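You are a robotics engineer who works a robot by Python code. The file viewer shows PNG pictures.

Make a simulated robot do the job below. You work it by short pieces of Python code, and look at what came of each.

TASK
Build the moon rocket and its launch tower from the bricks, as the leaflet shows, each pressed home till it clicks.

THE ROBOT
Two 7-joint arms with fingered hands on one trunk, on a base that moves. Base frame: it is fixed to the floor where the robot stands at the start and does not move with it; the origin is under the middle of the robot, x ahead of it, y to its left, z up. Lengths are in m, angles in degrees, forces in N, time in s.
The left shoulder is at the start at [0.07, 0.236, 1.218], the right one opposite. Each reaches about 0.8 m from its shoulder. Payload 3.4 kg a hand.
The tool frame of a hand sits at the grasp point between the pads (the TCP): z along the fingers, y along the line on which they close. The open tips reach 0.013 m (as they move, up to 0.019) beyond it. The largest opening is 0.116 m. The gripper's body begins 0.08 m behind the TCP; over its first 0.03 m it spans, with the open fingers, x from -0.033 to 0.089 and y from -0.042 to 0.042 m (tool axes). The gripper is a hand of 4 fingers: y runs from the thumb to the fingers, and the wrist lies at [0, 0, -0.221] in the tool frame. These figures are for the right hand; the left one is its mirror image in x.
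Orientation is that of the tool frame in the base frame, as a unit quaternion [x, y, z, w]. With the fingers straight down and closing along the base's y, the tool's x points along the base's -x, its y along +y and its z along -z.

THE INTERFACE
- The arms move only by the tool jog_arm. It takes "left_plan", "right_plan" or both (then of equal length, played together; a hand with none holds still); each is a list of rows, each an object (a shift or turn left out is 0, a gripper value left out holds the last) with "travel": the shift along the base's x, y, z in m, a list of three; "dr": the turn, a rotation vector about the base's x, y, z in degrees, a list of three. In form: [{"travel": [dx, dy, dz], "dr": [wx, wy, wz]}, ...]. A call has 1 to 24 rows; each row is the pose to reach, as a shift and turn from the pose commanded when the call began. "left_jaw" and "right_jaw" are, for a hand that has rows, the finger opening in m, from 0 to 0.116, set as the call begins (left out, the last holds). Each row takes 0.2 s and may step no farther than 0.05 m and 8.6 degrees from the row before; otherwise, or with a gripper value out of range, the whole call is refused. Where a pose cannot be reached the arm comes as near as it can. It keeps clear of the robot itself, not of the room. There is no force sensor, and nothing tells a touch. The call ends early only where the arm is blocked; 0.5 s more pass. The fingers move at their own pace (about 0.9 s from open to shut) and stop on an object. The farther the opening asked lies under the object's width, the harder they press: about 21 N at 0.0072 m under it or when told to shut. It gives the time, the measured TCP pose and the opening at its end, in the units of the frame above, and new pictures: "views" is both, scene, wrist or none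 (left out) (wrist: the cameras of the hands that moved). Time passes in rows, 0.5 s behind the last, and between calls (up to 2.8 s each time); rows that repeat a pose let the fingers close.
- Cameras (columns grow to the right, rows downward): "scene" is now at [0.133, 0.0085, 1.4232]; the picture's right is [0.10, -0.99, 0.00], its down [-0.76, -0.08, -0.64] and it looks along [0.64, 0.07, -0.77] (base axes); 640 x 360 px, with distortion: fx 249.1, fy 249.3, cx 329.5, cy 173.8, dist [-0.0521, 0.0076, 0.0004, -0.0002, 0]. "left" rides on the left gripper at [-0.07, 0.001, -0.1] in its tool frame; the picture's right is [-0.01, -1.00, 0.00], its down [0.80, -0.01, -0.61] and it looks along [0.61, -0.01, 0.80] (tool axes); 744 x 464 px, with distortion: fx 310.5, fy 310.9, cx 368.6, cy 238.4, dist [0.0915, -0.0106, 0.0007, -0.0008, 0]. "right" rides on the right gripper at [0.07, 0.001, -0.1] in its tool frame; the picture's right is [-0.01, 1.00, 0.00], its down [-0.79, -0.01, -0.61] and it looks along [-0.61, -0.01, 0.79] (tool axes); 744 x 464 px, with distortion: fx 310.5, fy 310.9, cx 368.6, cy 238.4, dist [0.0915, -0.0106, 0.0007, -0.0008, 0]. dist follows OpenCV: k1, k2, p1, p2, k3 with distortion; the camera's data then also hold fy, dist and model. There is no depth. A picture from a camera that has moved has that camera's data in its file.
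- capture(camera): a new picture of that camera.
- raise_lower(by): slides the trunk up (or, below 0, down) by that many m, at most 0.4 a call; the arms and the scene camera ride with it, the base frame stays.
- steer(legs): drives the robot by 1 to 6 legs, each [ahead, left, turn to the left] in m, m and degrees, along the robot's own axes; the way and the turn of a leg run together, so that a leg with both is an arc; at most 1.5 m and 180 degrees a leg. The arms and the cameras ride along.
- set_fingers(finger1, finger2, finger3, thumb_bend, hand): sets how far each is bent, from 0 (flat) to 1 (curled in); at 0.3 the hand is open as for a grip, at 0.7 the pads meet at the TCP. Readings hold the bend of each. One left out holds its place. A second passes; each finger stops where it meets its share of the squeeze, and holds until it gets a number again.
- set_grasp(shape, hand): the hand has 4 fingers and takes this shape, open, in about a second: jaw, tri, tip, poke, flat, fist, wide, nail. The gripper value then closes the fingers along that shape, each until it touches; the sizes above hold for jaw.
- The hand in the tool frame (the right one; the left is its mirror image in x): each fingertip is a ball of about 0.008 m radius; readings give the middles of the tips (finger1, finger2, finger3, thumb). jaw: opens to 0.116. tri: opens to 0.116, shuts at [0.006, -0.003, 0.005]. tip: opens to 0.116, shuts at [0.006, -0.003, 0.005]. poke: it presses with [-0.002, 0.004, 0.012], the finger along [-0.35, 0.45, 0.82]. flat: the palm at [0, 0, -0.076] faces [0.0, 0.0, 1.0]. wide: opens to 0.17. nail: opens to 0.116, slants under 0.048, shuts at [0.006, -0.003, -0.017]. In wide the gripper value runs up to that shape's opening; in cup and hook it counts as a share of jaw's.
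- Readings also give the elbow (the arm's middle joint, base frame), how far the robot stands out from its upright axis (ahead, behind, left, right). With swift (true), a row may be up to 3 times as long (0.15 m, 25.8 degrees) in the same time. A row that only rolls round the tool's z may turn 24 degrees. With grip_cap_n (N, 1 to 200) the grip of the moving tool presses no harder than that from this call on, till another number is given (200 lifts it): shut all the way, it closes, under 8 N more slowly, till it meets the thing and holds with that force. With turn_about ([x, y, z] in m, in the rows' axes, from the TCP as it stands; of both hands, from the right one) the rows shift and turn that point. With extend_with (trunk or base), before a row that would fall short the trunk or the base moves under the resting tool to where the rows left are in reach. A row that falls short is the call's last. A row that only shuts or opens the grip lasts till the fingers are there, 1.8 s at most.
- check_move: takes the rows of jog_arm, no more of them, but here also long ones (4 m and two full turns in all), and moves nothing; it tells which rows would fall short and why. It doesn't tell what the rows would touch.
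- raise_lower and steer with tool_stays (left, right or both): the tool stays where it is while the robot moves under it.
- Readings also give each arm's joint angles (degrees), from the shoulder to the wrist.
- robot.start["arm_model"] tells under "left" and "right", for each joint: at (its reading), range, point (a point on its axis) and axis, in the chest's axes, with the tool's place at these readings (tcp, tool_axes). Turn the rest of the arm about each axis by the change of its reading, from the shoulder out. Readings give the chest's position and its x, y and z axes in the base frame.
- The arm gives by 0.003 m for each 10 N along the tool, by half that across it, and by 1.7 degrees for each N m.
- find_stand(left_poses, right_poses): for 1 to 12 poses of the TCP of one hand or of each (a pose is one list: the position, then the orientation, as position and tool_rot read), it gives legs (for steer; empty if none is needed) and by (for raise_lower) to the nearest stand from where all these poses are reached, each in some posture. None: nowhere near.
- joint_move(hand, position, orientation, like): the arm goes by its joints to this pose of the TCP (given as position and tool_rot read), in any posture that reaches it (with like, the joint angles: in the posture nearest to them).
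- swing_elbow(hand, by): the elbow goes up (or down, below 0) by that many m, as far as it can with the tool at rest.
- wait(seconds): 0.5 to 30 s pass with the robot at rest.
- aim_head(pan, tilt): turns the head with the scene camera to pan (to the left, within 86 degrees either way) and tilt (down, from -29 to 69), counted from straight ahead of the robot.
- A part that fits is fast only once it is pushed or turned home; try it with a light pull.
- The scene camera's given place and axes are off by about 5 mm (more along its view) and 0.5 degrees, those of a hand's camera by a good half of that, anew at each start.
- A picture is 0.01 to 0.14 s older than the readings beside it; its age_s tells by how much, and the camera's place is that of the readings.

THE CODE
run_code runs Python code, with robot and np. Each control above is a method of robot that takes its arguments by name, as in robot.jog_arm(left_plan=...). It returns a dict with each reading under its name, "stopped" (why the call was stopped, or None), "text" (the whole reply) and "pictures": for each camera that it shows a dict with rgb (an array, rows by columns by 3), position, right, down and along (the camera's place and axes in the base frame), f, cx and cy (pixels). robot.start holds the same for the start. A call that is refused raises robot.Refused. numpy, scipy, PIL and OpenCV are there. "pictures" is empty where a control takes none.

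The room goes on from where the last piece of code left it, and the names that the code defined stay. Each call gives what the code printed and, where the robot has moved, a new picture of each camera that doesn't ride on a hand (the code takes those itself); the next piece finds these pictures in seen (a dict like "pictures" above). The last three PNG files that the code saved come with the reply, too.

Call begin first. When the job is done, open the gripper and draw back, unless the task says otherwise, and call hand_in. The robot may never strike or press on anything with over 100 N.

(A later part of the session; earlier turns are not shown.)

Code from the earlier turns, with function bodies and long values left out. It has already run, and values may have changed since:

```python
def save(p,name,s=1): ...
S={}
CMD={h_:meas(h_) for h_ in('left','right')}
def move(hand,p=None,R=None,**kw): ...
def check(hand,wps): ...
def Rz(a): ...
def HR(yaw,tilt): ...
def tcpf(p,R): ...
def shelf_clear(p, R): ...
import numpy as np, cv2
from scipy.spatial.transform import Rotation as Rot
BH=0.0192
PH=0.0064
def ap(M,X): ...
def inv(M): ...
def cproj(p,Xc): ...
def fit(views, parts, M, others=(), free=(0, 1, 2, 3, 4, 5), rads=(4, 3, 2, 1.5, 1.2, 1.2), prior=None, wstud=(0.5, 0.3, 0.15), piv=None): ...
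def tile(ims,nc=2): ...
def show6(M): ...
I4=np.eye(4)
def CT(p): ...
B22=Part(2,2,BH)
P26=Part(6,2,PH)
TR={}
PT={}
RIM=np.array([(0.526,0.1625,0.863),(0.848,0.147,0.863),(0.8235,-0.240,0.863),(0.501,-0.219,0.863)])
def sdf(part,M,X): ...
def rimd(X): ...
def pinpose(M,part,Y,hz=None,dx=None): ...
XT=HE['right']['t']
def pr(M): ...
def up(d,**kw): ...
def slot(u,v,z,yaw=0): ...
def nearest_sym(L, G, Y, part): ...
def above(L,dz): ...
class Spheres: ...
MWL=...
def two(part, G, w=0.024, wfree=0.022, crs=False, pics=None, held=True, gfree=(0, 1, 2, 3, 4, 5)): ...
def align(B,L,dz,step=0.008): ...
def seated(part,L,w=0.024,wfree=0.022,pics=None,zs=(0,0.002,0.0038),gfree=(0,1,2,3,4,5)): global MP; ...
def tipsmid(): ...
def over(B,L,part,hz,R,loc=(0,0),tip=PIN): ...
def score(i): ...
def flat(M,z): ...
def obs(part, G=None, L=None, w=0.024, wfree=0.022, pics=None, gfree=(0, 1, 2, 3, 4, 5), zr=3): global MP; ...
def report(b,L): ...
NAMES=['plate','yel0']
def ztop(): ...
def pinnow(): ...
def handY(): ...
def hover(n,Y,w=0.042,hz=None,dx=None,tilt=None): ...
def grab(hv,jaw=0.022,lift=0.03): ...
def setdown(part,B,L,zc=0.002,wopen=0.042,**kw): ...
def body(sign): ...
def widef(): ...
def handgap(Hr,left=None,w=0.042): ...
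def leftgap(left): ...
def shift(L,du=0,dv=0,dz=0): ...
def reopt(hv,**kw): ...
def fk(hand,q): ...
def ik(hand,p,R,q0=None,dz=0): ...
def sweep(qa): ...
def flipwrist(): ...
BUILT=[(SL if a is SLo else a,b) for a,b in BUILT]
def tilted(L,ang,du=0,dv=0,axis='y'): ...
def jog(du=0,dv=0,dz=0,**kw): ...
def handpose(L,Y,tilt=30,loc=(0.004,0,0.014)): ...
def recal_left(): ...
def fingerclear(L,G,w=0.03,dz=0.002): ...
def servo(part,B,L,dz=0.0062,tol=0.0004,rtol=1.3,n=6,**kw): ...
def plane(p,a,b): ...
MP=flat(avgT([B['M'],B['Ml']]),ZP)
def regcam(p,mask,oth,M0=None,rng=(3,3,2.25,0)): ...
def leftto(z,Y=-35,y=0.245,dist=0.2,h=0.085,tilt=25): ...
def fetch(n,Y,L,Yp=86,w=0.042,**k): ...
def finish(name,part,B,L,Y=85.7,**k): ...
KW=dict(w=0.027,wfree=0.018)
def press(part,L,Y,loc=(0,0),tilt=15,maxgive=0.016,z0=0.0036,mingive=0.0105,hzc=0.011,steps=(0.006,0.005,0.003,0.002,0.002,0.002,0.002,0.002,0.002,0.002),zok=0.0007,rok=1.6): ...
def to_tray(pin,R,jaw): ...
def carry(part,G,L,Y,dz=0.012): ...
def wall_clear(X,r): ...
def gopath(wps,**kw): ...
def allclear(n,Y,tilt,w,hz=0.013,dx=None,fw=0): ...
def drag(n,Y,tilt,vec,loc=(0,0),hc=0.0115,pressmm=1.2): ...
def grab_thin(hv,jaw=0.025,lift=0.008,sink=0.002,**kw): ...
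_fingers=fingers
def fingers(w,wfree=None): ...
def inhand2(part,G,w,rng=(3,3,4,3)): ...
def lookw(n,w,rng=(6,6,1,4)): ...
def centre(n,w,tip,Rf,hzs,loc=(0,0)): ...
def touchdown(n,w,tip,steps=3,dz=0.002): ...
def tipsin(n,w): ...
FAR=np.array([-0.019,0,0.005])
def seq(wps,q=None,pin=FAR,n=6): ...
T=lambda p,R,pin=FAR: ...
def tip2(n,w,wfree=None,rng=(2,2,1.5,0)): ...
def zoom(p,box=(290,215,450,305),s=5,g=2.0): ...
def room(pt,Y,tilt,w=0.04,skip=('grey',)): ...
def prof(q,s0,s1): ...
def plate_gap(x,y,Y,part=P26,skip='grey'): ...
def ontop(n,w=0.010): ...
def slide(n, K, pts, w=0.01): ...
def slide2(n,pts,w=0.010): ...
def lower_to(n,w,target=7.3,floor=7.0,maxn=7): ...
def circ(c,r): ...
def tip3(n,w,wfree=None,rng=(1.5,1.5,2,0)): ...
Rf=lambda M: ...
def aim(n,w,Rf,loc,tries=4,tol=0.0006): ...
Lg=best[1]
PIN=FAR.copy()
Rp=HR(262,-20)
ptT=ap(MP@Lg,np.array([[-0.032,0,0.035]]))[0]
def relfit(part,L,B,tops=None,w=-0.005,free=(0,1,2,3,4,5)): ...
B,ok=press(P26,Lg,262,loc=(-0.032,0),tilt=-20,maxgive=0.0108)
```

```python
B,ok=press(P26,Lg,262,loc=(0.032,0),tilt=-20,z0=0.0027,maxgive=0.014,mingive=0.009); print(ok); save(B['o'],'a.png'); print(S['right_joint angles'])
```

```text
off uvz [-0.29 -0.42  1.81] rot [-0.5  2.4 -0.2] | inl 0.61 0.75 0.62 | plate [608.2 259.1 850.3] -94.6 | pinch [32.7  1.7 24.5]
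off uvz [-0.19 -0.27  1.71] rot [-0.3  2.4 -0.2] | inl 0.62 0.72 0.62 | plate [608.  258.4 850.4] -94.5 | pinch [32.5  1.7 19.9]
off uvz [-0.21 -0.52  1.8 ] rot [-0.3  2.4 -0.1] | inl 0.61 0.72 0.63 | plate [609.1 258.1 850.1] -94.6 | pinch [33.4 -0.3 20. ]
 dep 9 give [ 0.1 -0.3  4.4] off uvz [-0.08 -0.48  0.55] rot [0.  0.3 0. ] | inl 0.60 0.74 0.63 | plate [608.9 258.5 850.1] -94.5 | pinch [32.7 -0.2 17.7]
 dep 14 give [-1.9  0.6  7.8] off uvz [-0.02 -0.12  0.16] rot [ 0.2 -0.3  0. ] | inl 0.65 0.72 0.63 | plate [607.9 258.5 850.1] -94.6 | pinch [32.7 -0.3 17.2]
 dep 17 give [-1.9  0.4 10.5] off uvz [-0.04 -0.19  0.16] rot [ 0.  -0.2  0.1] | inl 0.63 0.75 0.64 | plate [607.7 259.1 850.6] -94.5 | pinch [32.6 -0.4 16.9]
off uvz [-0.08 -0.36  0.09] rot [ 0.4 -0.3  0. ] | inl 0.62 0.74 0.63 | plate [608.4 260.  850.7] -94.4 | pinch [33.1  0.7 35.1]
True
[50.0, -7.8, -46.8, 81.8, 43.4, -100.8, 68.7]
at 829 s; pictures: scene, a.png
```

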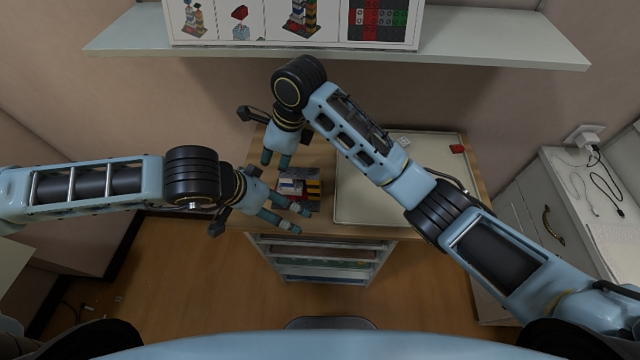

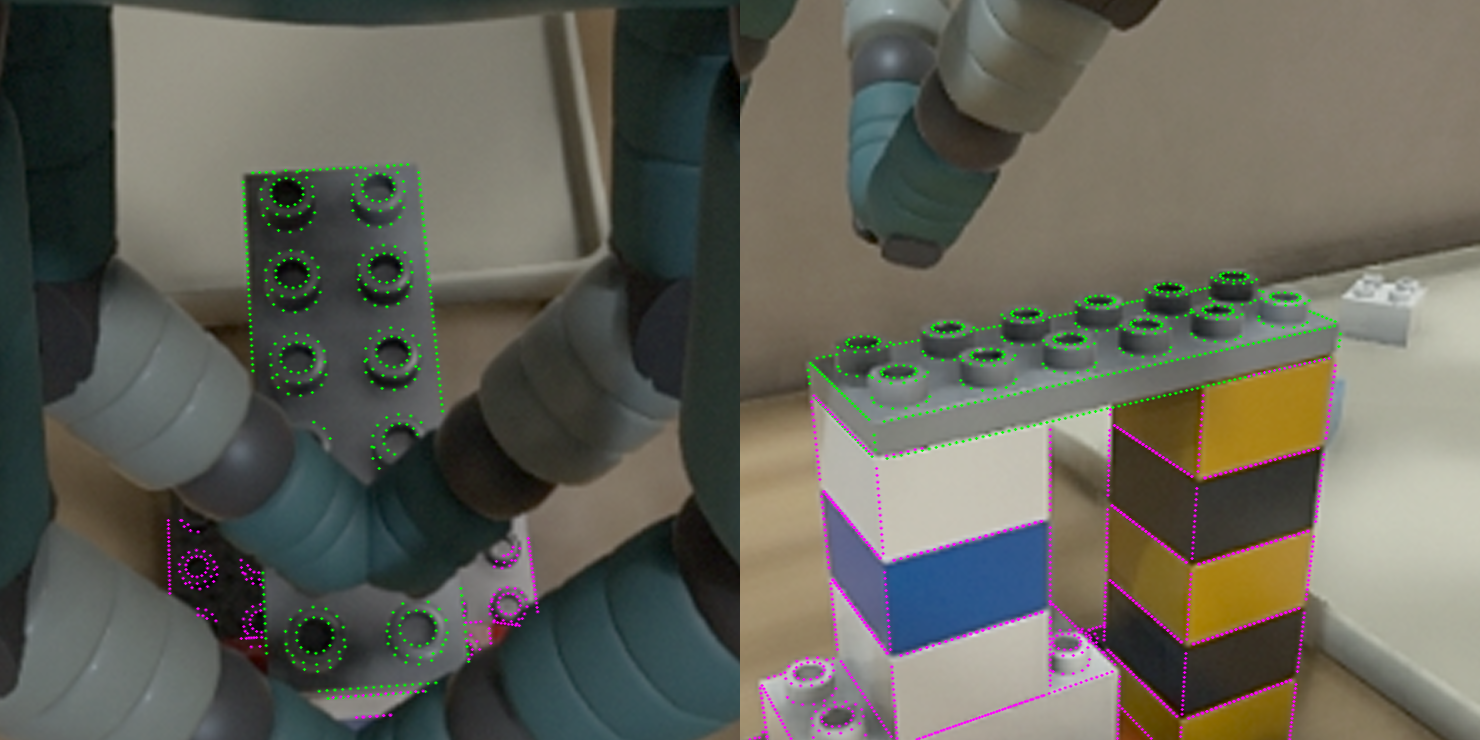

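```python
B,ok=press(P26,Lg,262,loc=(-0.032,0),tilt=-20,z0=0.0003,maxgive=0.012,mingive=0.009,steps=(0.006,0.004,0.002,0.002)); print(ok); save(B['o'],'a.png')
if ok: BUILT.append((P26,Lg)); NAMES.append('grey')
print(ztop(),{k:show6(TR[k]) for k in TR})
def room2(n,Y,tilt,hz=0.013,w=0.042,dx=None):
    pin,Y=pinpose(TR[n],PT[n],Y,hz,dx); R=HR(Y+180,-tilt); F=np.vstack([fingers(w),body(1)]); X=pin-R.apply(FAR)+R.apply(F[:,:3])
    o={k:round(float((sdf(PT[k],TR[k],X)-F[:,3]).min()*1e3),1) for k in TR if k!=n}; k=min(o,key=o.get) if o else None
    print(n,round(Y),tilt,k,o.get(k),'rim',round((rimd(X)-F[:,3]).min()*1e3,1),'wall',round(wall_clear(X,F[:,3])*1e3),'shelf',round(shelf_clear(*T(pin,R))*1e3),ik('right',*T(pin,R),q0=[0,15,0,100,45,-70,50]))
for t in(35,45):
    room2('orange',-23,t); room2('orange',67,t); room2('wh_far',29,t); room2('lblue',29,t); room2('slD',5,t,hz=0.016,w=0.036)
```

```text
off uvz [ 0.02 -0.44  0.17] rot [ 0.5 -0.3  0.1] | inl 0.60 0.72 0.63 | plate [609.  260.  850.4] -94.5 | pinch [-31.2   3.2  27. ]
off uvz [ 0.07  0.11 -0.  ] rot [ 0.5 -0.3  0.2] | inl 0.61 0.73 0.63 | plate [608.1 259.5 850.2] -94.6 | pinch [-32.9  -0.   19.7]
off uvz [ 0.06  0.14 -0.03] rot [ 0.6 -0.3  0.2] | inl 0.60 0.71 0.62 | plate [607.9 259.5 850.1] -94.6 | pinch [-32.7  -0.2  20. ]
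off uvz [ 0.13  0.06 -0.03] rot [ 0.6 -0.3  0.2] | inl 0.61 0.72 0.63 | plate [607.6 258.7 850.5] -94.6 | pinch [-31.9   0.8  20.1]
 dep 9 give [1.2 1.2 4.9] off uvz [ 0.01 -0.38 -0.06] rot [ 0.3 -0.1  0.1] | inl 0.58 0.70 0.64 | plate [608.5 259.7 850.2] -94.4 | pinch [-31.5   0.8  17.6]
 dep 13 give [0.5 1.8 7.7] off uvz [ 0.03  0.04 -0.18] rot [ 0.3 -0.1  0.2] | inl 0.62 0.71 0.64 | plate [607.9 260.1 850.4] -94.5 | pinch [-31.6   0.3  17.2]
 dep 15 give [0.9 1.5 9.3] off uvz [ 0.03 -0.04 -0.18] rot [ 0.3 -0.   0.1] | inl 0.61 0.73 0.64 | plate [607.9 260.1 850.3] -94.5 | pinch [-31.9  -0.2  17. ]
off uvz [ 0.02 -0.01 -0.25] rot [0.3 0.  0.1] | inl 0.65 0.74 0.63 | plate [607.5 259.4 849.9] -94.5 | pinch [-31.9  -0.1  33. ]
True
0.963 {'wh_far': 'p(mm) [783.55 -52.49 854.32] rpy [ 0.    0.   28.63]', 'lblue': 'p(mm) [720.19  66.26 853.4 ] rpy [ 0.    0.   29.28]', 'green': 'p(mm) [631.56 -86.24 854.33] rpy [0.   0.   0.87]', 'orange': 'p(mm) [ 531.69 -101.98  853.03] rpy [  0.     0.   -22.64]', 'slD': 'p(mm) [ 765.32 -217.42  853.71] rpy [   0.      0.   -175.17]'}
orange -23 35 green 43.7 rim 1.1 wall 271 shelf 215 (array([-23,   6,  -3, 136, -12, -81, 118]), 0.0, array([ 0.14, -0.09,  0.98]))
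orange 67 35 green 44.6 rim -5.4 wall 254 shelf 157 (array([ -9,  81, -20, 117,  97, -43,  38]), 0.0, array([ 0.24, -0.33,  1.18]))
wh_far 29 35 lblue 60.0 rim 17.2 wall 20 shelf 82 (array([ 45,  37, -49,  73,  57, -54,  85]), 0.0, array([ 0.4 , -0.21,  1.09]))
lblue 29 35 wh_far 59.0 rim 39.6 wall 90 shelf 89 (array([ 31,  24, -40,  91,  33, -66,  99]), 0.0, array([ 0.37, -0.16,  1.03]))
slD 5 35 wh_far 93.8 rim -2.1 wall 39 shelf 79 (array([ 28,  41, -20,  76,  45, -60,  91]), 0.0, array([ 0.34, -0.24,  1.06]))
orange -23 45 green 49.7 rim -0.1 wall 275 shelf 253 (array([-32,   6,  -6, 137, -22, -66, 123]), 0.0, array([ 0.1 , -0.09,  0.99]))
orange 67 45 green 48.8 rim -5.4 wall 257 shelf 181 (array([-23,  48,  10, 113,  88, -67,  25]), 0.0, array([ 0.17, -0.27,  1.06]))
wh_far 29 45 lblue 59.3 rim 23.2 wall 23 shelf 104 (array([ 30,  33, -30,  79,  51, -49,  77]), 0.0, array([ 0.36, -0.2 ,  1.04]))
lblue 29 45 wh_far 58.1 rim 44.2 wall 94 shelf 120 (array([ 19,  21, -29,  97,  26, -58,  92]), 0.0, array([ 0.33, -0.15,  1.  ]))
slD 5 45 wh_far 96.2 rim -2.1 wall 43 shelf 106 (array([ 16,  31,  -2,  83,  36, -55,  82]), 0.0, array([ 0.31, -0.21,  1.02]))
at 837 s; pictures: scene, a.png
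```

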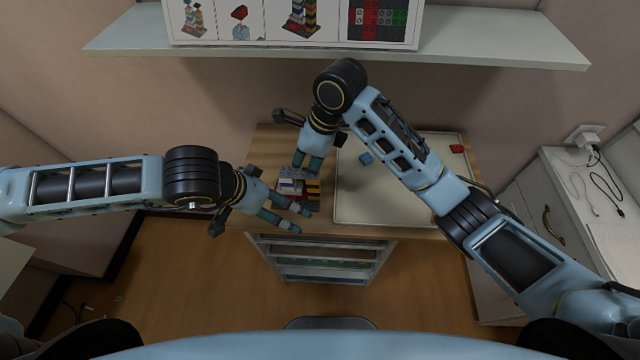

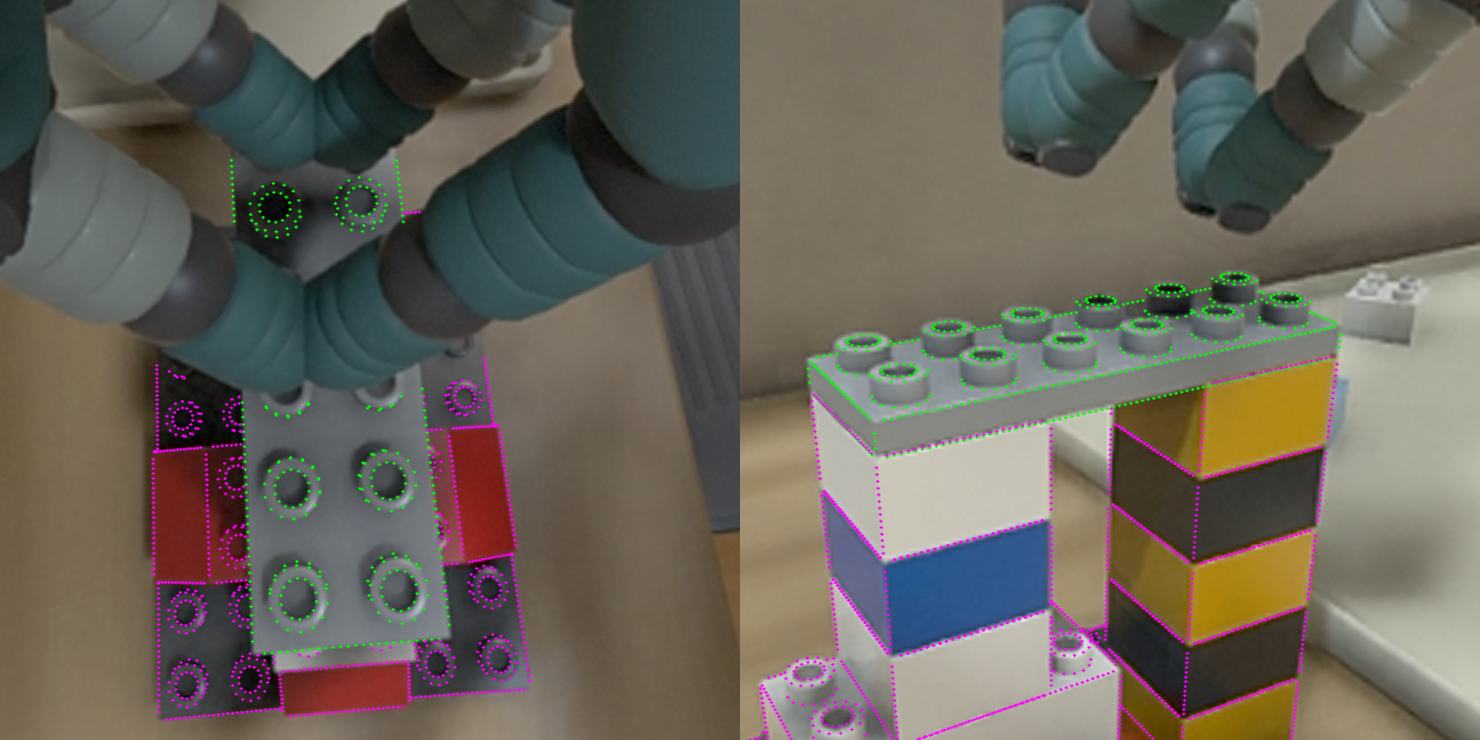

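```python
TILT=-35
if '_fingers0' not in globals(): _fingers0=_fingers
def _fingers(w,wfree=None): return _fingers0(w if wfree is None else wfree,w)
def heading(R):
    y=R.apply([0,1,0]); return (np.degrees(np.arctan2(y[1],y[0]))-90-180+90)%360-90
def to_tray(pin,R,jaw):
    p=pinnow(); R0=CMD['right'][1]; zs=max(0.935,ztop()+0.03); w=[]
    if p[1]>0.15:
        R1=HR(260,-38)
        w+=[((p[0],p[1],max(zs,p[2])),R0),((0.60,0.13,zs),R1),((0.61,0.06,0.95),HR(180+(80+heading(R))/2,-38))]
    else: w+=[((p[0],p[1],0.925),R0)]
    w+=[((pin[0],pin[1],0.925),R),(pin,R)]
    gopath(w,jaw=jaw,quiet=True)
def carry(part,G,L,Y,dz=0.012):
    L=nearest_sym(L,G,Y,part); Hd=MP@above(L,dz)@inv(G); a,b=pr(Hd); pinT=a+b.apply(PIN)
    p=pinnow(); R0=CMD['right'][1]; zs=max(0.93,ztop()+0.028,pinT[2]+0.01)
    Rm=Rz((heading(b)-heading(R0))*0.5)*R0
    w=[((p[0],p[1],0.93),R0),((0.62,min(p[1]+0.08,0.07),0.945),Rm),((0.605,0.13,zs),b),((pinT[0],pinT[1],zs),b),(pinT,b,0.015)]
    gopath(w,quiet=True,hold=1)
    return L
print(heading(CMD['right'][1]),heading(HR(157,-30)))
for t,hz,w in((28,0.0145,0.040),(32,0.015,0.040),(25,0.014,0.040)): room2('orange',-23,t,hz=hz,w=w)
pin,Y=pinpose(TR['orange'],B22,157,0.0145); R=HR(Y,-28)
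r=check('right',[T((0.60,0.13,0.995),HR(260,-38)),T((0.61,0.06,0.95),HR(208,-38)),T((pin[0],pin[1],0.925),R),T(pin,R)])
```

```text
82.08696851851778 -23.0
orange -23 28 green 40.8 rim 2.9 wall 269 shelf 187 (array([-17,   5,  -1, 134,  -7, -91, 115]), 0.0, array([ 0.17, -0.09,  0.97]))
orange -23 32 green 43.3 rim 2.9 wall 271 shelf 202 (array([-21,   6,  -2, 135, -10, -86, 116]), 0.0, array([ 0.15, -0.09,  0.97]))
orange -23 25 green 39.0 rim 2.8 wall 262 shelf 176 (array([-15,   5,   0, 132,  -6, -95, 113]), 0.0, array([ 0.18, -0.09,  0.97]))
every row is in reach
right fingertips at the last pose, as now bent (base frame): [[0.558, -0.119, 0.888], [0.528, -0.105, 0.87], [0.532, -0.096, 0.87], [0.562, -0.111, 0.888]]
at 837 s; pictures: scene
```

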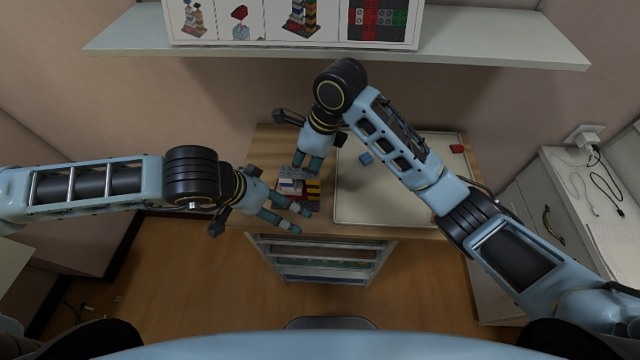

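```python
hv=hover('orange',157,w=0.040,hz=0.0145,dx=0.0015,tilt=-30); print(S['right_joint angles'],S['right_elbow'])
p=hv['p']; C=CT(p); im=np.array(p['rgb']).copy()
for i in range(4):
    a,b=RIM[i]+[0,0,0.002],RIM[(i+1)%4]+[0,0,0.002]; X=a+(b-a)*np.linspace(0,1,120)[:,None]; Xc=ap(inv(C),X); uv=cproj(p,Xc[Xc[:,2]>0.05])
    for u in uv:
        if abs(u).max()<900: cv2.circle(im,tuple(int(round(x)) for x in u),1,(255,0,0),-1)
save(np.clip(im[100:420,200:560].astype(float)*1.6,0,255),'a.png',3); save(hv['o'],'b.png')
```

```text
orange p(mm) [ 531.26 -102.61  851.88] rpy [  0.     0.   -22.81] moved [-0.4 -0.6 -1.1] rms 0.27 inl 0.64
clear (np.float64(2.8), 'rim')
[-14.3, 23.3, -6.7, 139.2, 2.0, -97.1, 131.2] [0.1873, -0.1711, 0.9849]
at 842 s; pictures: scene, a.png, b.png
```

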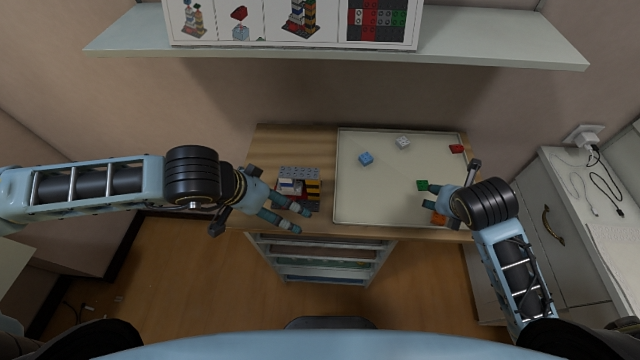

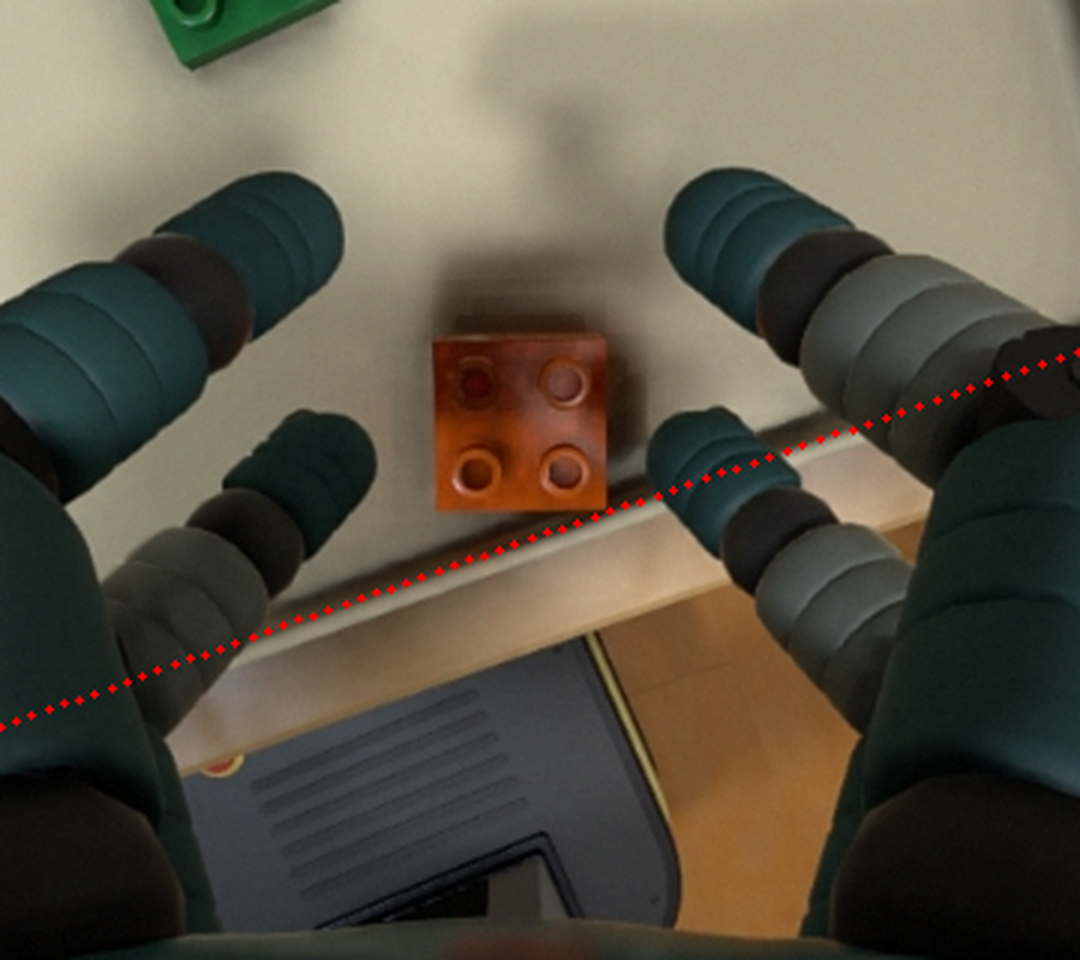

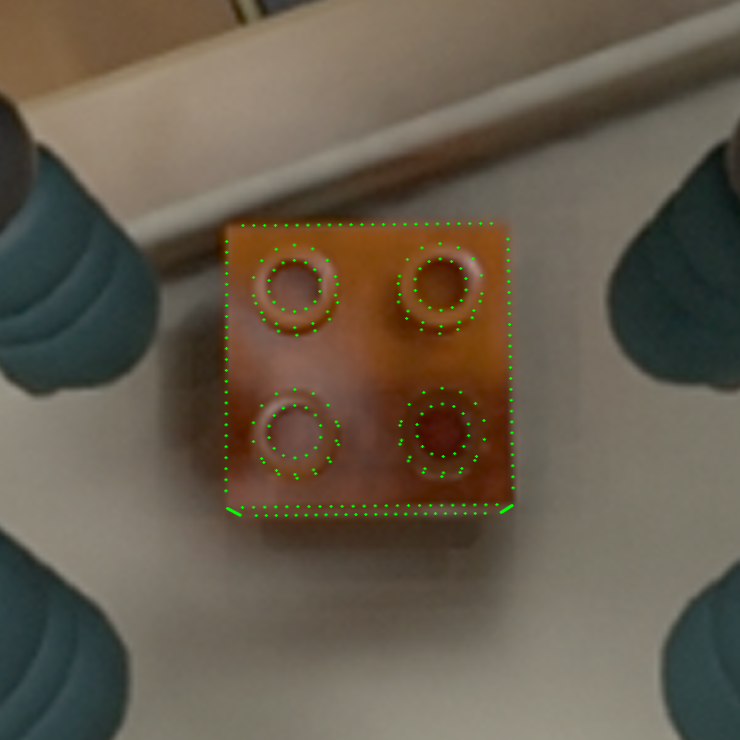

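```python
def carry(part,G,L,Y,dz=0.012):
    L=nearest_sym(L,G,Y,part); Hd=MP@above(L,dz)@inv(G); a,b=pr(Hd); pinT=a+b.apply(PIN)
    p=pinnow(); R0=CMD['right'][1]; zs=max(0.93,ztop()+0.028,pinT[2]+0.01)
    Rm=Rz((heading(b)-heading(R0))*0.5)*R0
    w=[((max(p[0],0.56),p[1],0.92),R0),((0.63,min(p[1]+0.08,0.07),0.945),Rm),((0.605,0.13,zs),b),((pinT[0],pinT[1],zs),b),(pinT,b,0.015)]
    gopath(w,quiet=True,hold=1)
    return L
lp=leftto(0.955,y=0.243); move('left',*lp,step=0.03,quiet=True,hold=1)
part=B22; L=slot(48,0,5*BH+PH)
G,o=grab(hv,jaw=0.024); save(o,'a.png')
assert S['right_grip_width']>0.018
L=nearest_sym(L,G,266,part); print('finger room',fingerclear(L,G),fingerclear(L,G,0.042),'hands',round(handgap(MP@L@inv(G)),3),'shelf',shelf_clear(*pr(MP@above(L,0.03)@inv(G))))
```

```text
left gap [0.077 0.125] (array([  56,   62,  -70,  140, -124,   76,  131]), 0.0)
orange p(mm) [ 531.3  -102.29  853.93] rpy [  0.     0.   -22.62] moved [0.  0.3 2. ] rms 0.2 inl 0.77
orange p(mm) [ 531.58 -102.6   852.89] rpy [  0.     0.   -22.59] moved [ 0.3 -0.3 -1. ] rms 0.23 inl 0.72
[[0.0193, 0.0191, 0.0045], [-0.0192, 0.0215, 0.005], [-0.0189, -0.0221, 0.0046], [0.0183, -0.0203, 0.0045]] 0.0243
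in hand: pinch in brick [ 1.51  0.11 15.01] world p(mm) [ 530.97 -103.37  881.82] rpy [ -0.14  -0.51 -22.81] rms 0.19 inl 0.78 sd [0.08 0.09 0.39 0.81 0.36 0.3 ]
finger room (np.float64(8.9), 'grey') (np.float64(13.1), 'grey') hands 0.043 shelf 0.013424546860196285
at 848 s; pictures: scene, a.png
```

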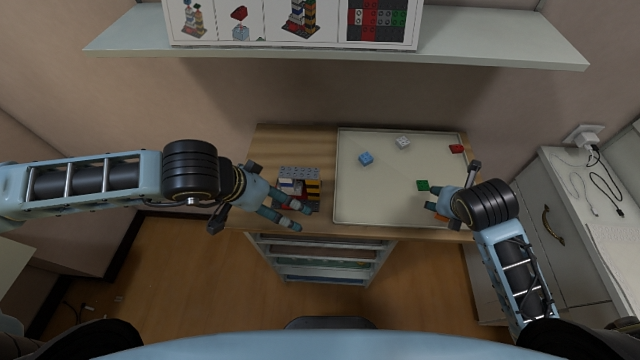

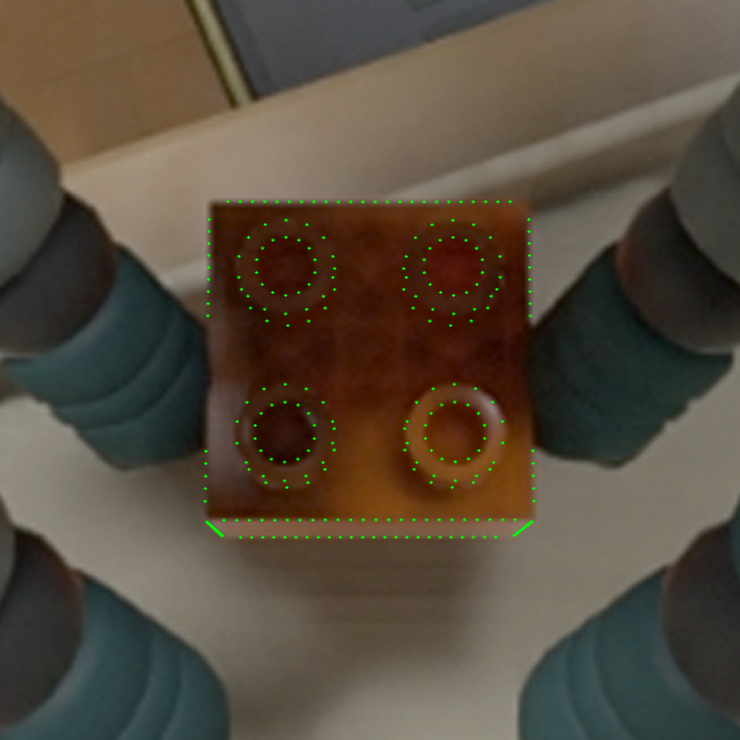

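```python
TR.pop('orange')
carry(part,G,L,266); B=obs(part,G,**KW); report(B,L)
B=servo(part,B,L,**KW); save(B['o'],'b.png'); print(S['right_joint angles'])
```

```text
off uvz [-1.26 -1.96 14.1 ] rot [0.2 0.1 0.2] | inl 0.72 0.70 0.63 | plate [607.5 259.3 850.4] -94.5 | pinch [ 1.5  0.5 14.7]
off uvz [0.38 0.48 6.44] rot [-0.4 -0.   0. ] | inl 0.70 0.70 0.64 | plate [608.  261.1 850.2] -94.4 | pinch [ 1.5  0.4 14.5]
off uvz [0.06 0.17 6.12] rot [-0.  -0.1 -0. ] | inl 0.66 0.69 0.64 | plate [608.  261.  850.3] -94.4 | pinch [ 1.4  0.  14.6]
[41.9, 8.1, -42.0, 97.5, 54.0, -96.1, 61.9]
at 854 s; pictures: scene, b.png
```

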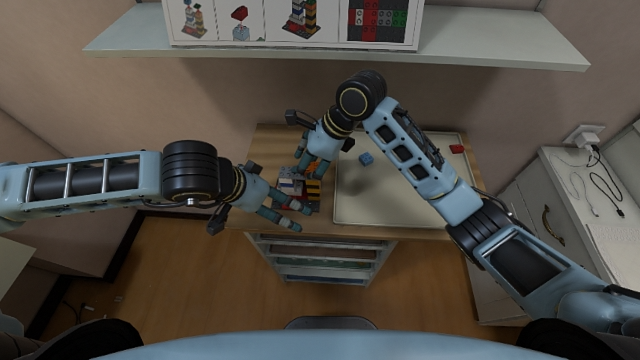

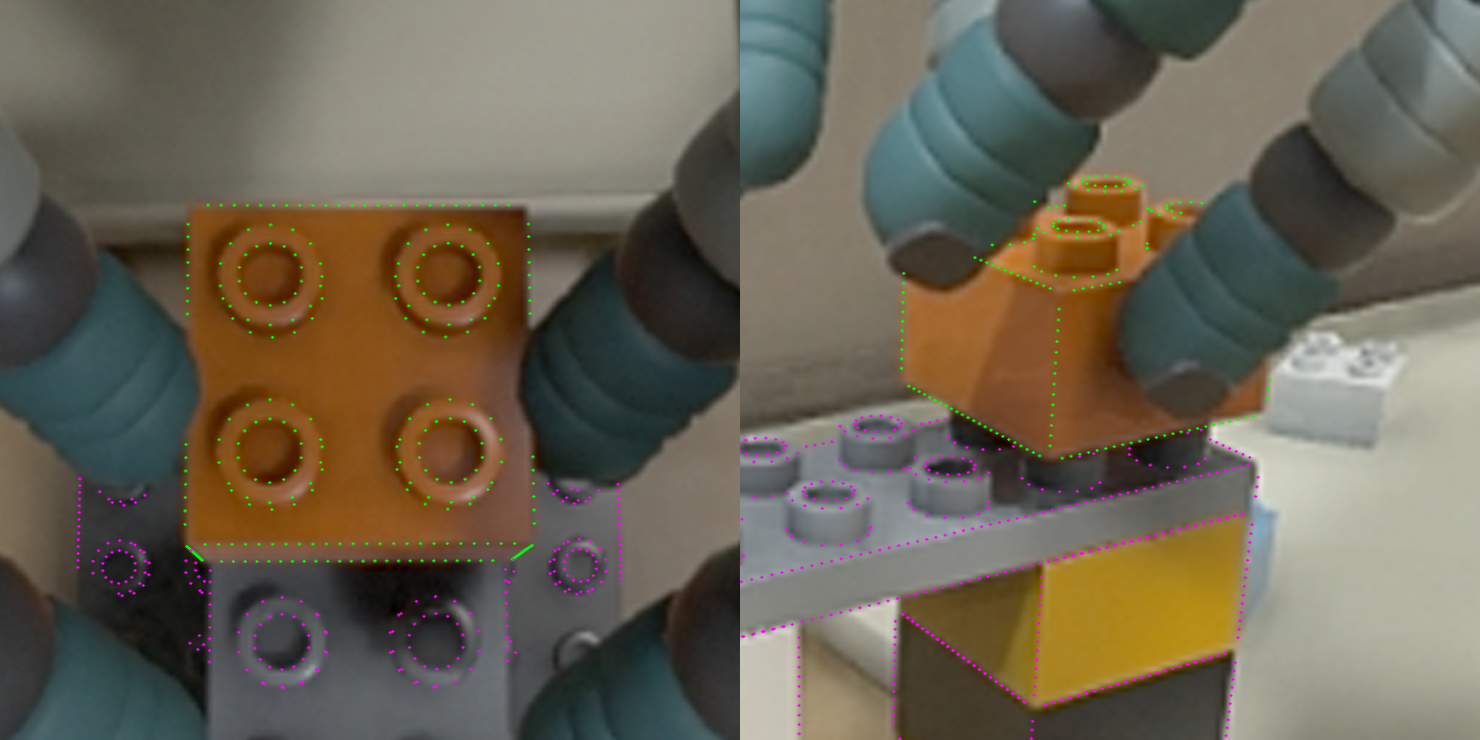

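```python
def setdown(part,B,L,zc=0.002,wopen=0.042,**kw):
    d,_=report(B,L)
    up(zc-d[2],step=0.002,quiet=True,hold=1)
    B=obs(part,L=L,**kw); d,rv=report(B,L)
    for i in range(3):
        if np.abs(d[:2]).max()<0.0006 or np.abs(d[:2]).max()>0.002: break
        jog(-d[0]*850,-d[1]*850,0.2 if i==0 else 0); B=obs(part,L=L,**kw); d,rv=report(B,L)
    if np.abs(d[:2]).max()>0.0009 or d[2]>0.0043 or np.abs(rv).max()>5.5:
        print('NOT ON THE STUDS'); return B,False
    move('right',jaw=wopen,hold=3,quiet=True); up(0.03,step=0.008,quiet=True)
    B=obs(part,L=L,w=wopen,wfree=wopen); d,rv=report(B,L)
    return B,bool(np.abs(d[:2]).max()<0.001 and d[2]<0.0043)
B,ok=finish('orange',part,B,L,Y=258,tilt=-20,mingive=0.0095,maxgive=0.015); print(S['right_joint angles'],shelf_clear(*CMD['right']))
```

```text
off uvz [0.06 0.17 6.12] rot [-0.  -0.1 -0. ] | inl 0.66 0.69 0.64 | plate [608.  261.  850.3] -94.4 | pinch [ 1.4  0.  14.6]
off uvz [0.14 0.31 3.38] rot [0.5 0.  0.2] | inl 0.71 0.67 0.64 | plate [607.5 259.7 850. ] -94.6 | pinch [ 1.4  0.2 14.5]
off uvz [0.2  0.11 3.35] rot [-0.3 -0.3  0.2] | inl 0.65 0.70 0.63 | plate [607.5 258.6 850.2] -94.5 | pinch [ 1.9  0.2 41.7]
off uvz [ 0.08 -0.03  3.37] rot [-0.7  0.4 -0.6] | inl 0.63 0.72 0.64 | plate [607.9 258.4 850.4] -94.5 | pinch [ 1.6  1.4 39. ]
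off uvz [0.15 0.1  3.34] rot [-0.5  0.3 -0.4] | inl 0.66 0.72 0.63 | plate [607.6 259.5 849.6] -94.5 | pinch [ 0.3  0.5 33.1]
 dep 9 give [-0.9  0.6  3.6] off uvz [ 0.27 -0.1   2.05] rot [-1.4 -5.9 -0.6] | inl 0.69 0.72 0.65 | plate [607.3 258.2 850. ] -94.4 | pinch [-0.9  0.5 29.9]
 dep 14 give [-1.1 -0.6  8.7] off uvz [0.34 0.08 1.09] rot [-0.2 -4.  -0. ] | inl 0.66 0.70 0.64 | plate [608.  258.8 850.9] -94.5 | pinch [-0.7  0.3 29.7]
 dep 17 give [-0.5 -1.2 10.1] off uvz [ 0.14 -0.03 -0.09] rot [-0.5  0.2 -0.4] | inl 0.68 0.72 0.64 | plate [607.1 258.7 850.6] -94.5 | pinch [-0.2  0.2 29.9]
off uvz [ 0.31  0.27 -0.2 ] rot [ 0.6 -0.4 -0.4] | inl 0.63 0.74 0.64 | plate [608.4 259.5 849.7] -94.4 | pinch [-0.5  2.3 50.1]
HOME
[50.8, 5.7, -47.2, 96.6, 52.5, -103.8, 76.2] 0.02254245394136517
at 867 s; pictures: scene, b.png
```

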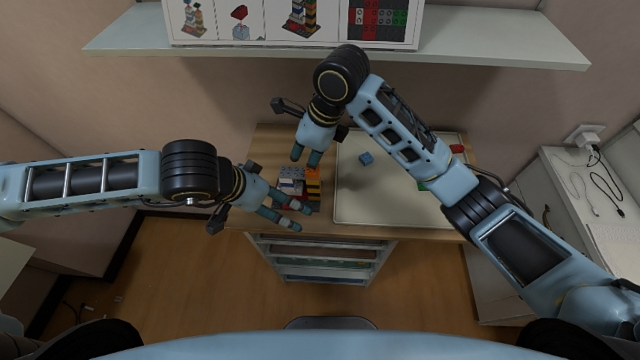

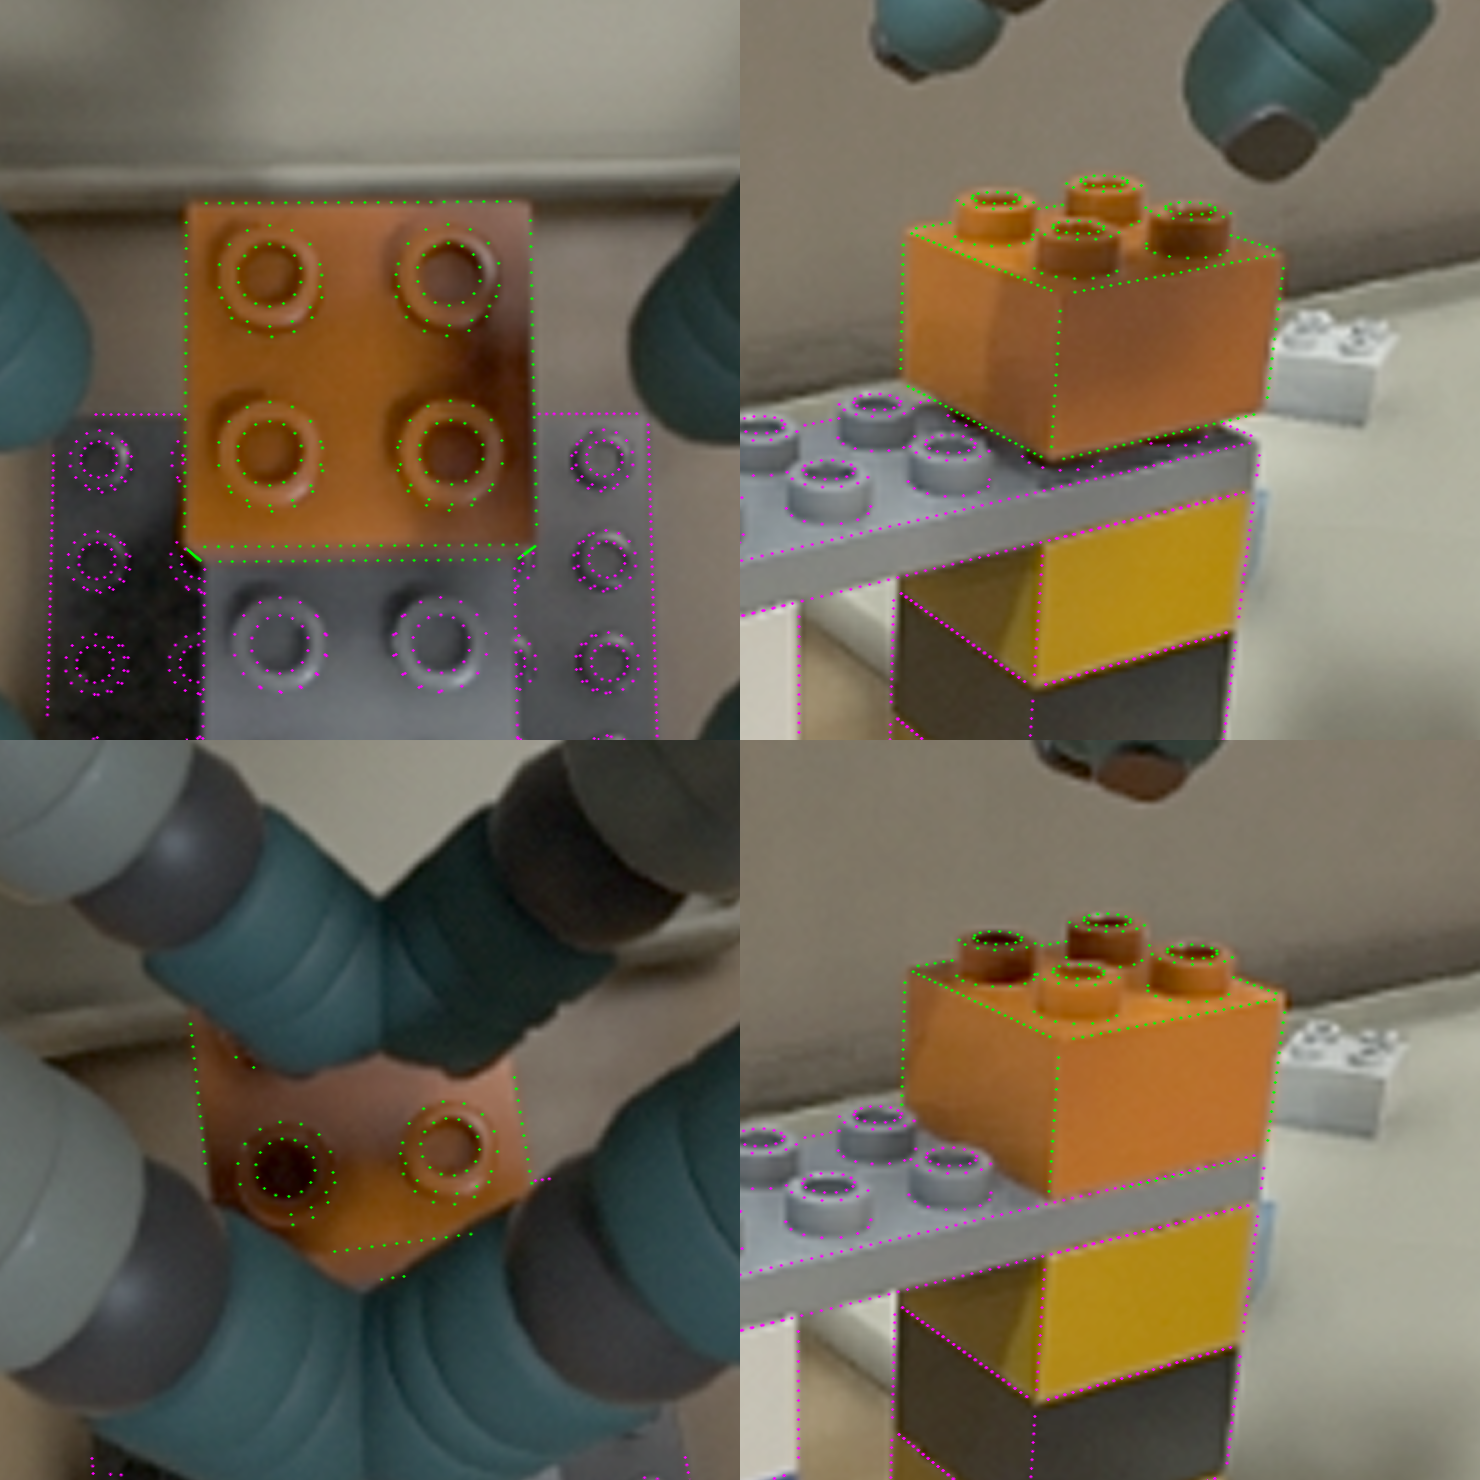

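```python
L=slot(-16,0,5*BH+PH)
hv=hover('wh_far',209,w=0.042,hz=0.013,tilt=-38)
lp=leftto(0.955,y=0.256); move('left',*lp,step=0.03,quiet=True,hold=1)
G,o=grab(hv,jaw=0.024); save(tile([hv['o'],o]),'a.png'); assert S['right_grip_width']>0.018
TR.pop('wh_far')
L=nearest_sym(L,G,266,part); print('finger room',fingerclear(L,G),fingerclear(L,G,0.042),'hands',round(handgap(MP@L@inv(G)),3),'shelf',shelf_clear(*pr(MP@above(L,0.03)@inv(G))))
carry(part,G,L,266); B=obs(part,G,**KW); report(B,L)
B=servo(part,B,L,**KW); save(B['o'],'b.png'); print(S['right_joint angles'])
```

```text
wh_far p(mm) [783.26 -53.83 853.48] rpy [ 0.   0.  28.5] moved [-0.3 -1.3 -0.8] rms 0.2 inl 0.76
clear (np.float64(18.3), 'rim')
left gap [0.089 0.125] (array([  55,   66,  -69,  141, -122,   74,  129]), 0.0)
wh_far p(mm) [783.38 -54.24 854.12] rpy [ 0.    0.   28.86] moved [ 0.1 -0.4  0.6] rms 0.25 inl 0.68
wh_far p(mm) [782.87 -54.09 853.95] rpy [ 0.    0.   28.56] moved [-0.5  0.2 -0.2] rms 0.21 inl 0.75
wh_far p(mm) [783.37 -54.4  853.43] rpy [ 0.    0.   28.62] moved [ 0.5 -0.3 -0.5] rms 0.21 inl 0.75
[[0.019, 0.0206, 0.0052], [-0.0185, 0.0224, 0.0053], [-0.0194, -0.0222, 0.0043], [0.019, -0.0209, 0.0051]] 0.0239
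in hand: pinch in brick [ 0.32  0.43 12.45] world p(mm) [783.95 -54.23 884.13] rpy [-0.55  0.41 28.78] rms 0.23 inl 0.71 sd [0.14 0.17 0.46 1.43 1.31 0.32]
finger room (np.float64(7.2), 'grey') (np.float64(10.8), 'grey') hands 0.039 shelf 0.014360908999043895
off uvz [-2.27 -2.37 13.71] rot [-0.9 -0.3 -0.2] | inl 0.64 0.66 0.65 | plate [609.2 258.9 850.6] -94.4 | pinch [ 0.3  0.5 12.2]
off uvz [0.45 0.64 6.06] rot [ 0.1 -0.1 -0.1] | inl 0.68 0.65 0.65 | plate [608.6 258.4 849.1] -94.4 | pinch [ 0.2  0.5 12.2]
off uvz [ 0.37 -0.65  6.36] rot [ 0.1 -0.2 -0.2] | inl 0.65 0.61 0.65 | plate [607.8 258.5 850.5] -94.5 | pinch [ 0.2  0.2 12.3]
off uvz [-0.51 -0.    5.93] rot [-0.2  0.  -0.2] | inl 0.68 0.70 0.65 | plate [608.  259.9 850.9] -94.4 | pinch [ 0.2  0.1 12.3]
off uvz [0.49 0.53 6.2 ] rot [ 0.3 -0.3 -0.4] | inl 0.66 0.65 0.65 | plate [608.6 259.6 850.8] -94.4 | pinch [ 0.2  0.3 12.2]
off uvz [-0.67 -0.69  6.57] rot [ 0.2 -0.  -0.2] | inl 0.66 0.68 0.65 | plate [608.9 259.5 850.4] -94.5 | pinch [ 0.2  0.3 12.3]
off uvz [0.66 0.47 5.61] rot [-0.3 -0.3 -0.3] | inl 0.65 0.66 0.64 | plate [608.4 259.6 850.2] -94.4 | pinch [ 0.3  0.3 12.3]
[42.5, 4.8, -45.9, 92.7, 55.4, -83.7, 62.5]
at 885 s; pictures: scene, a.png, b.png
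```

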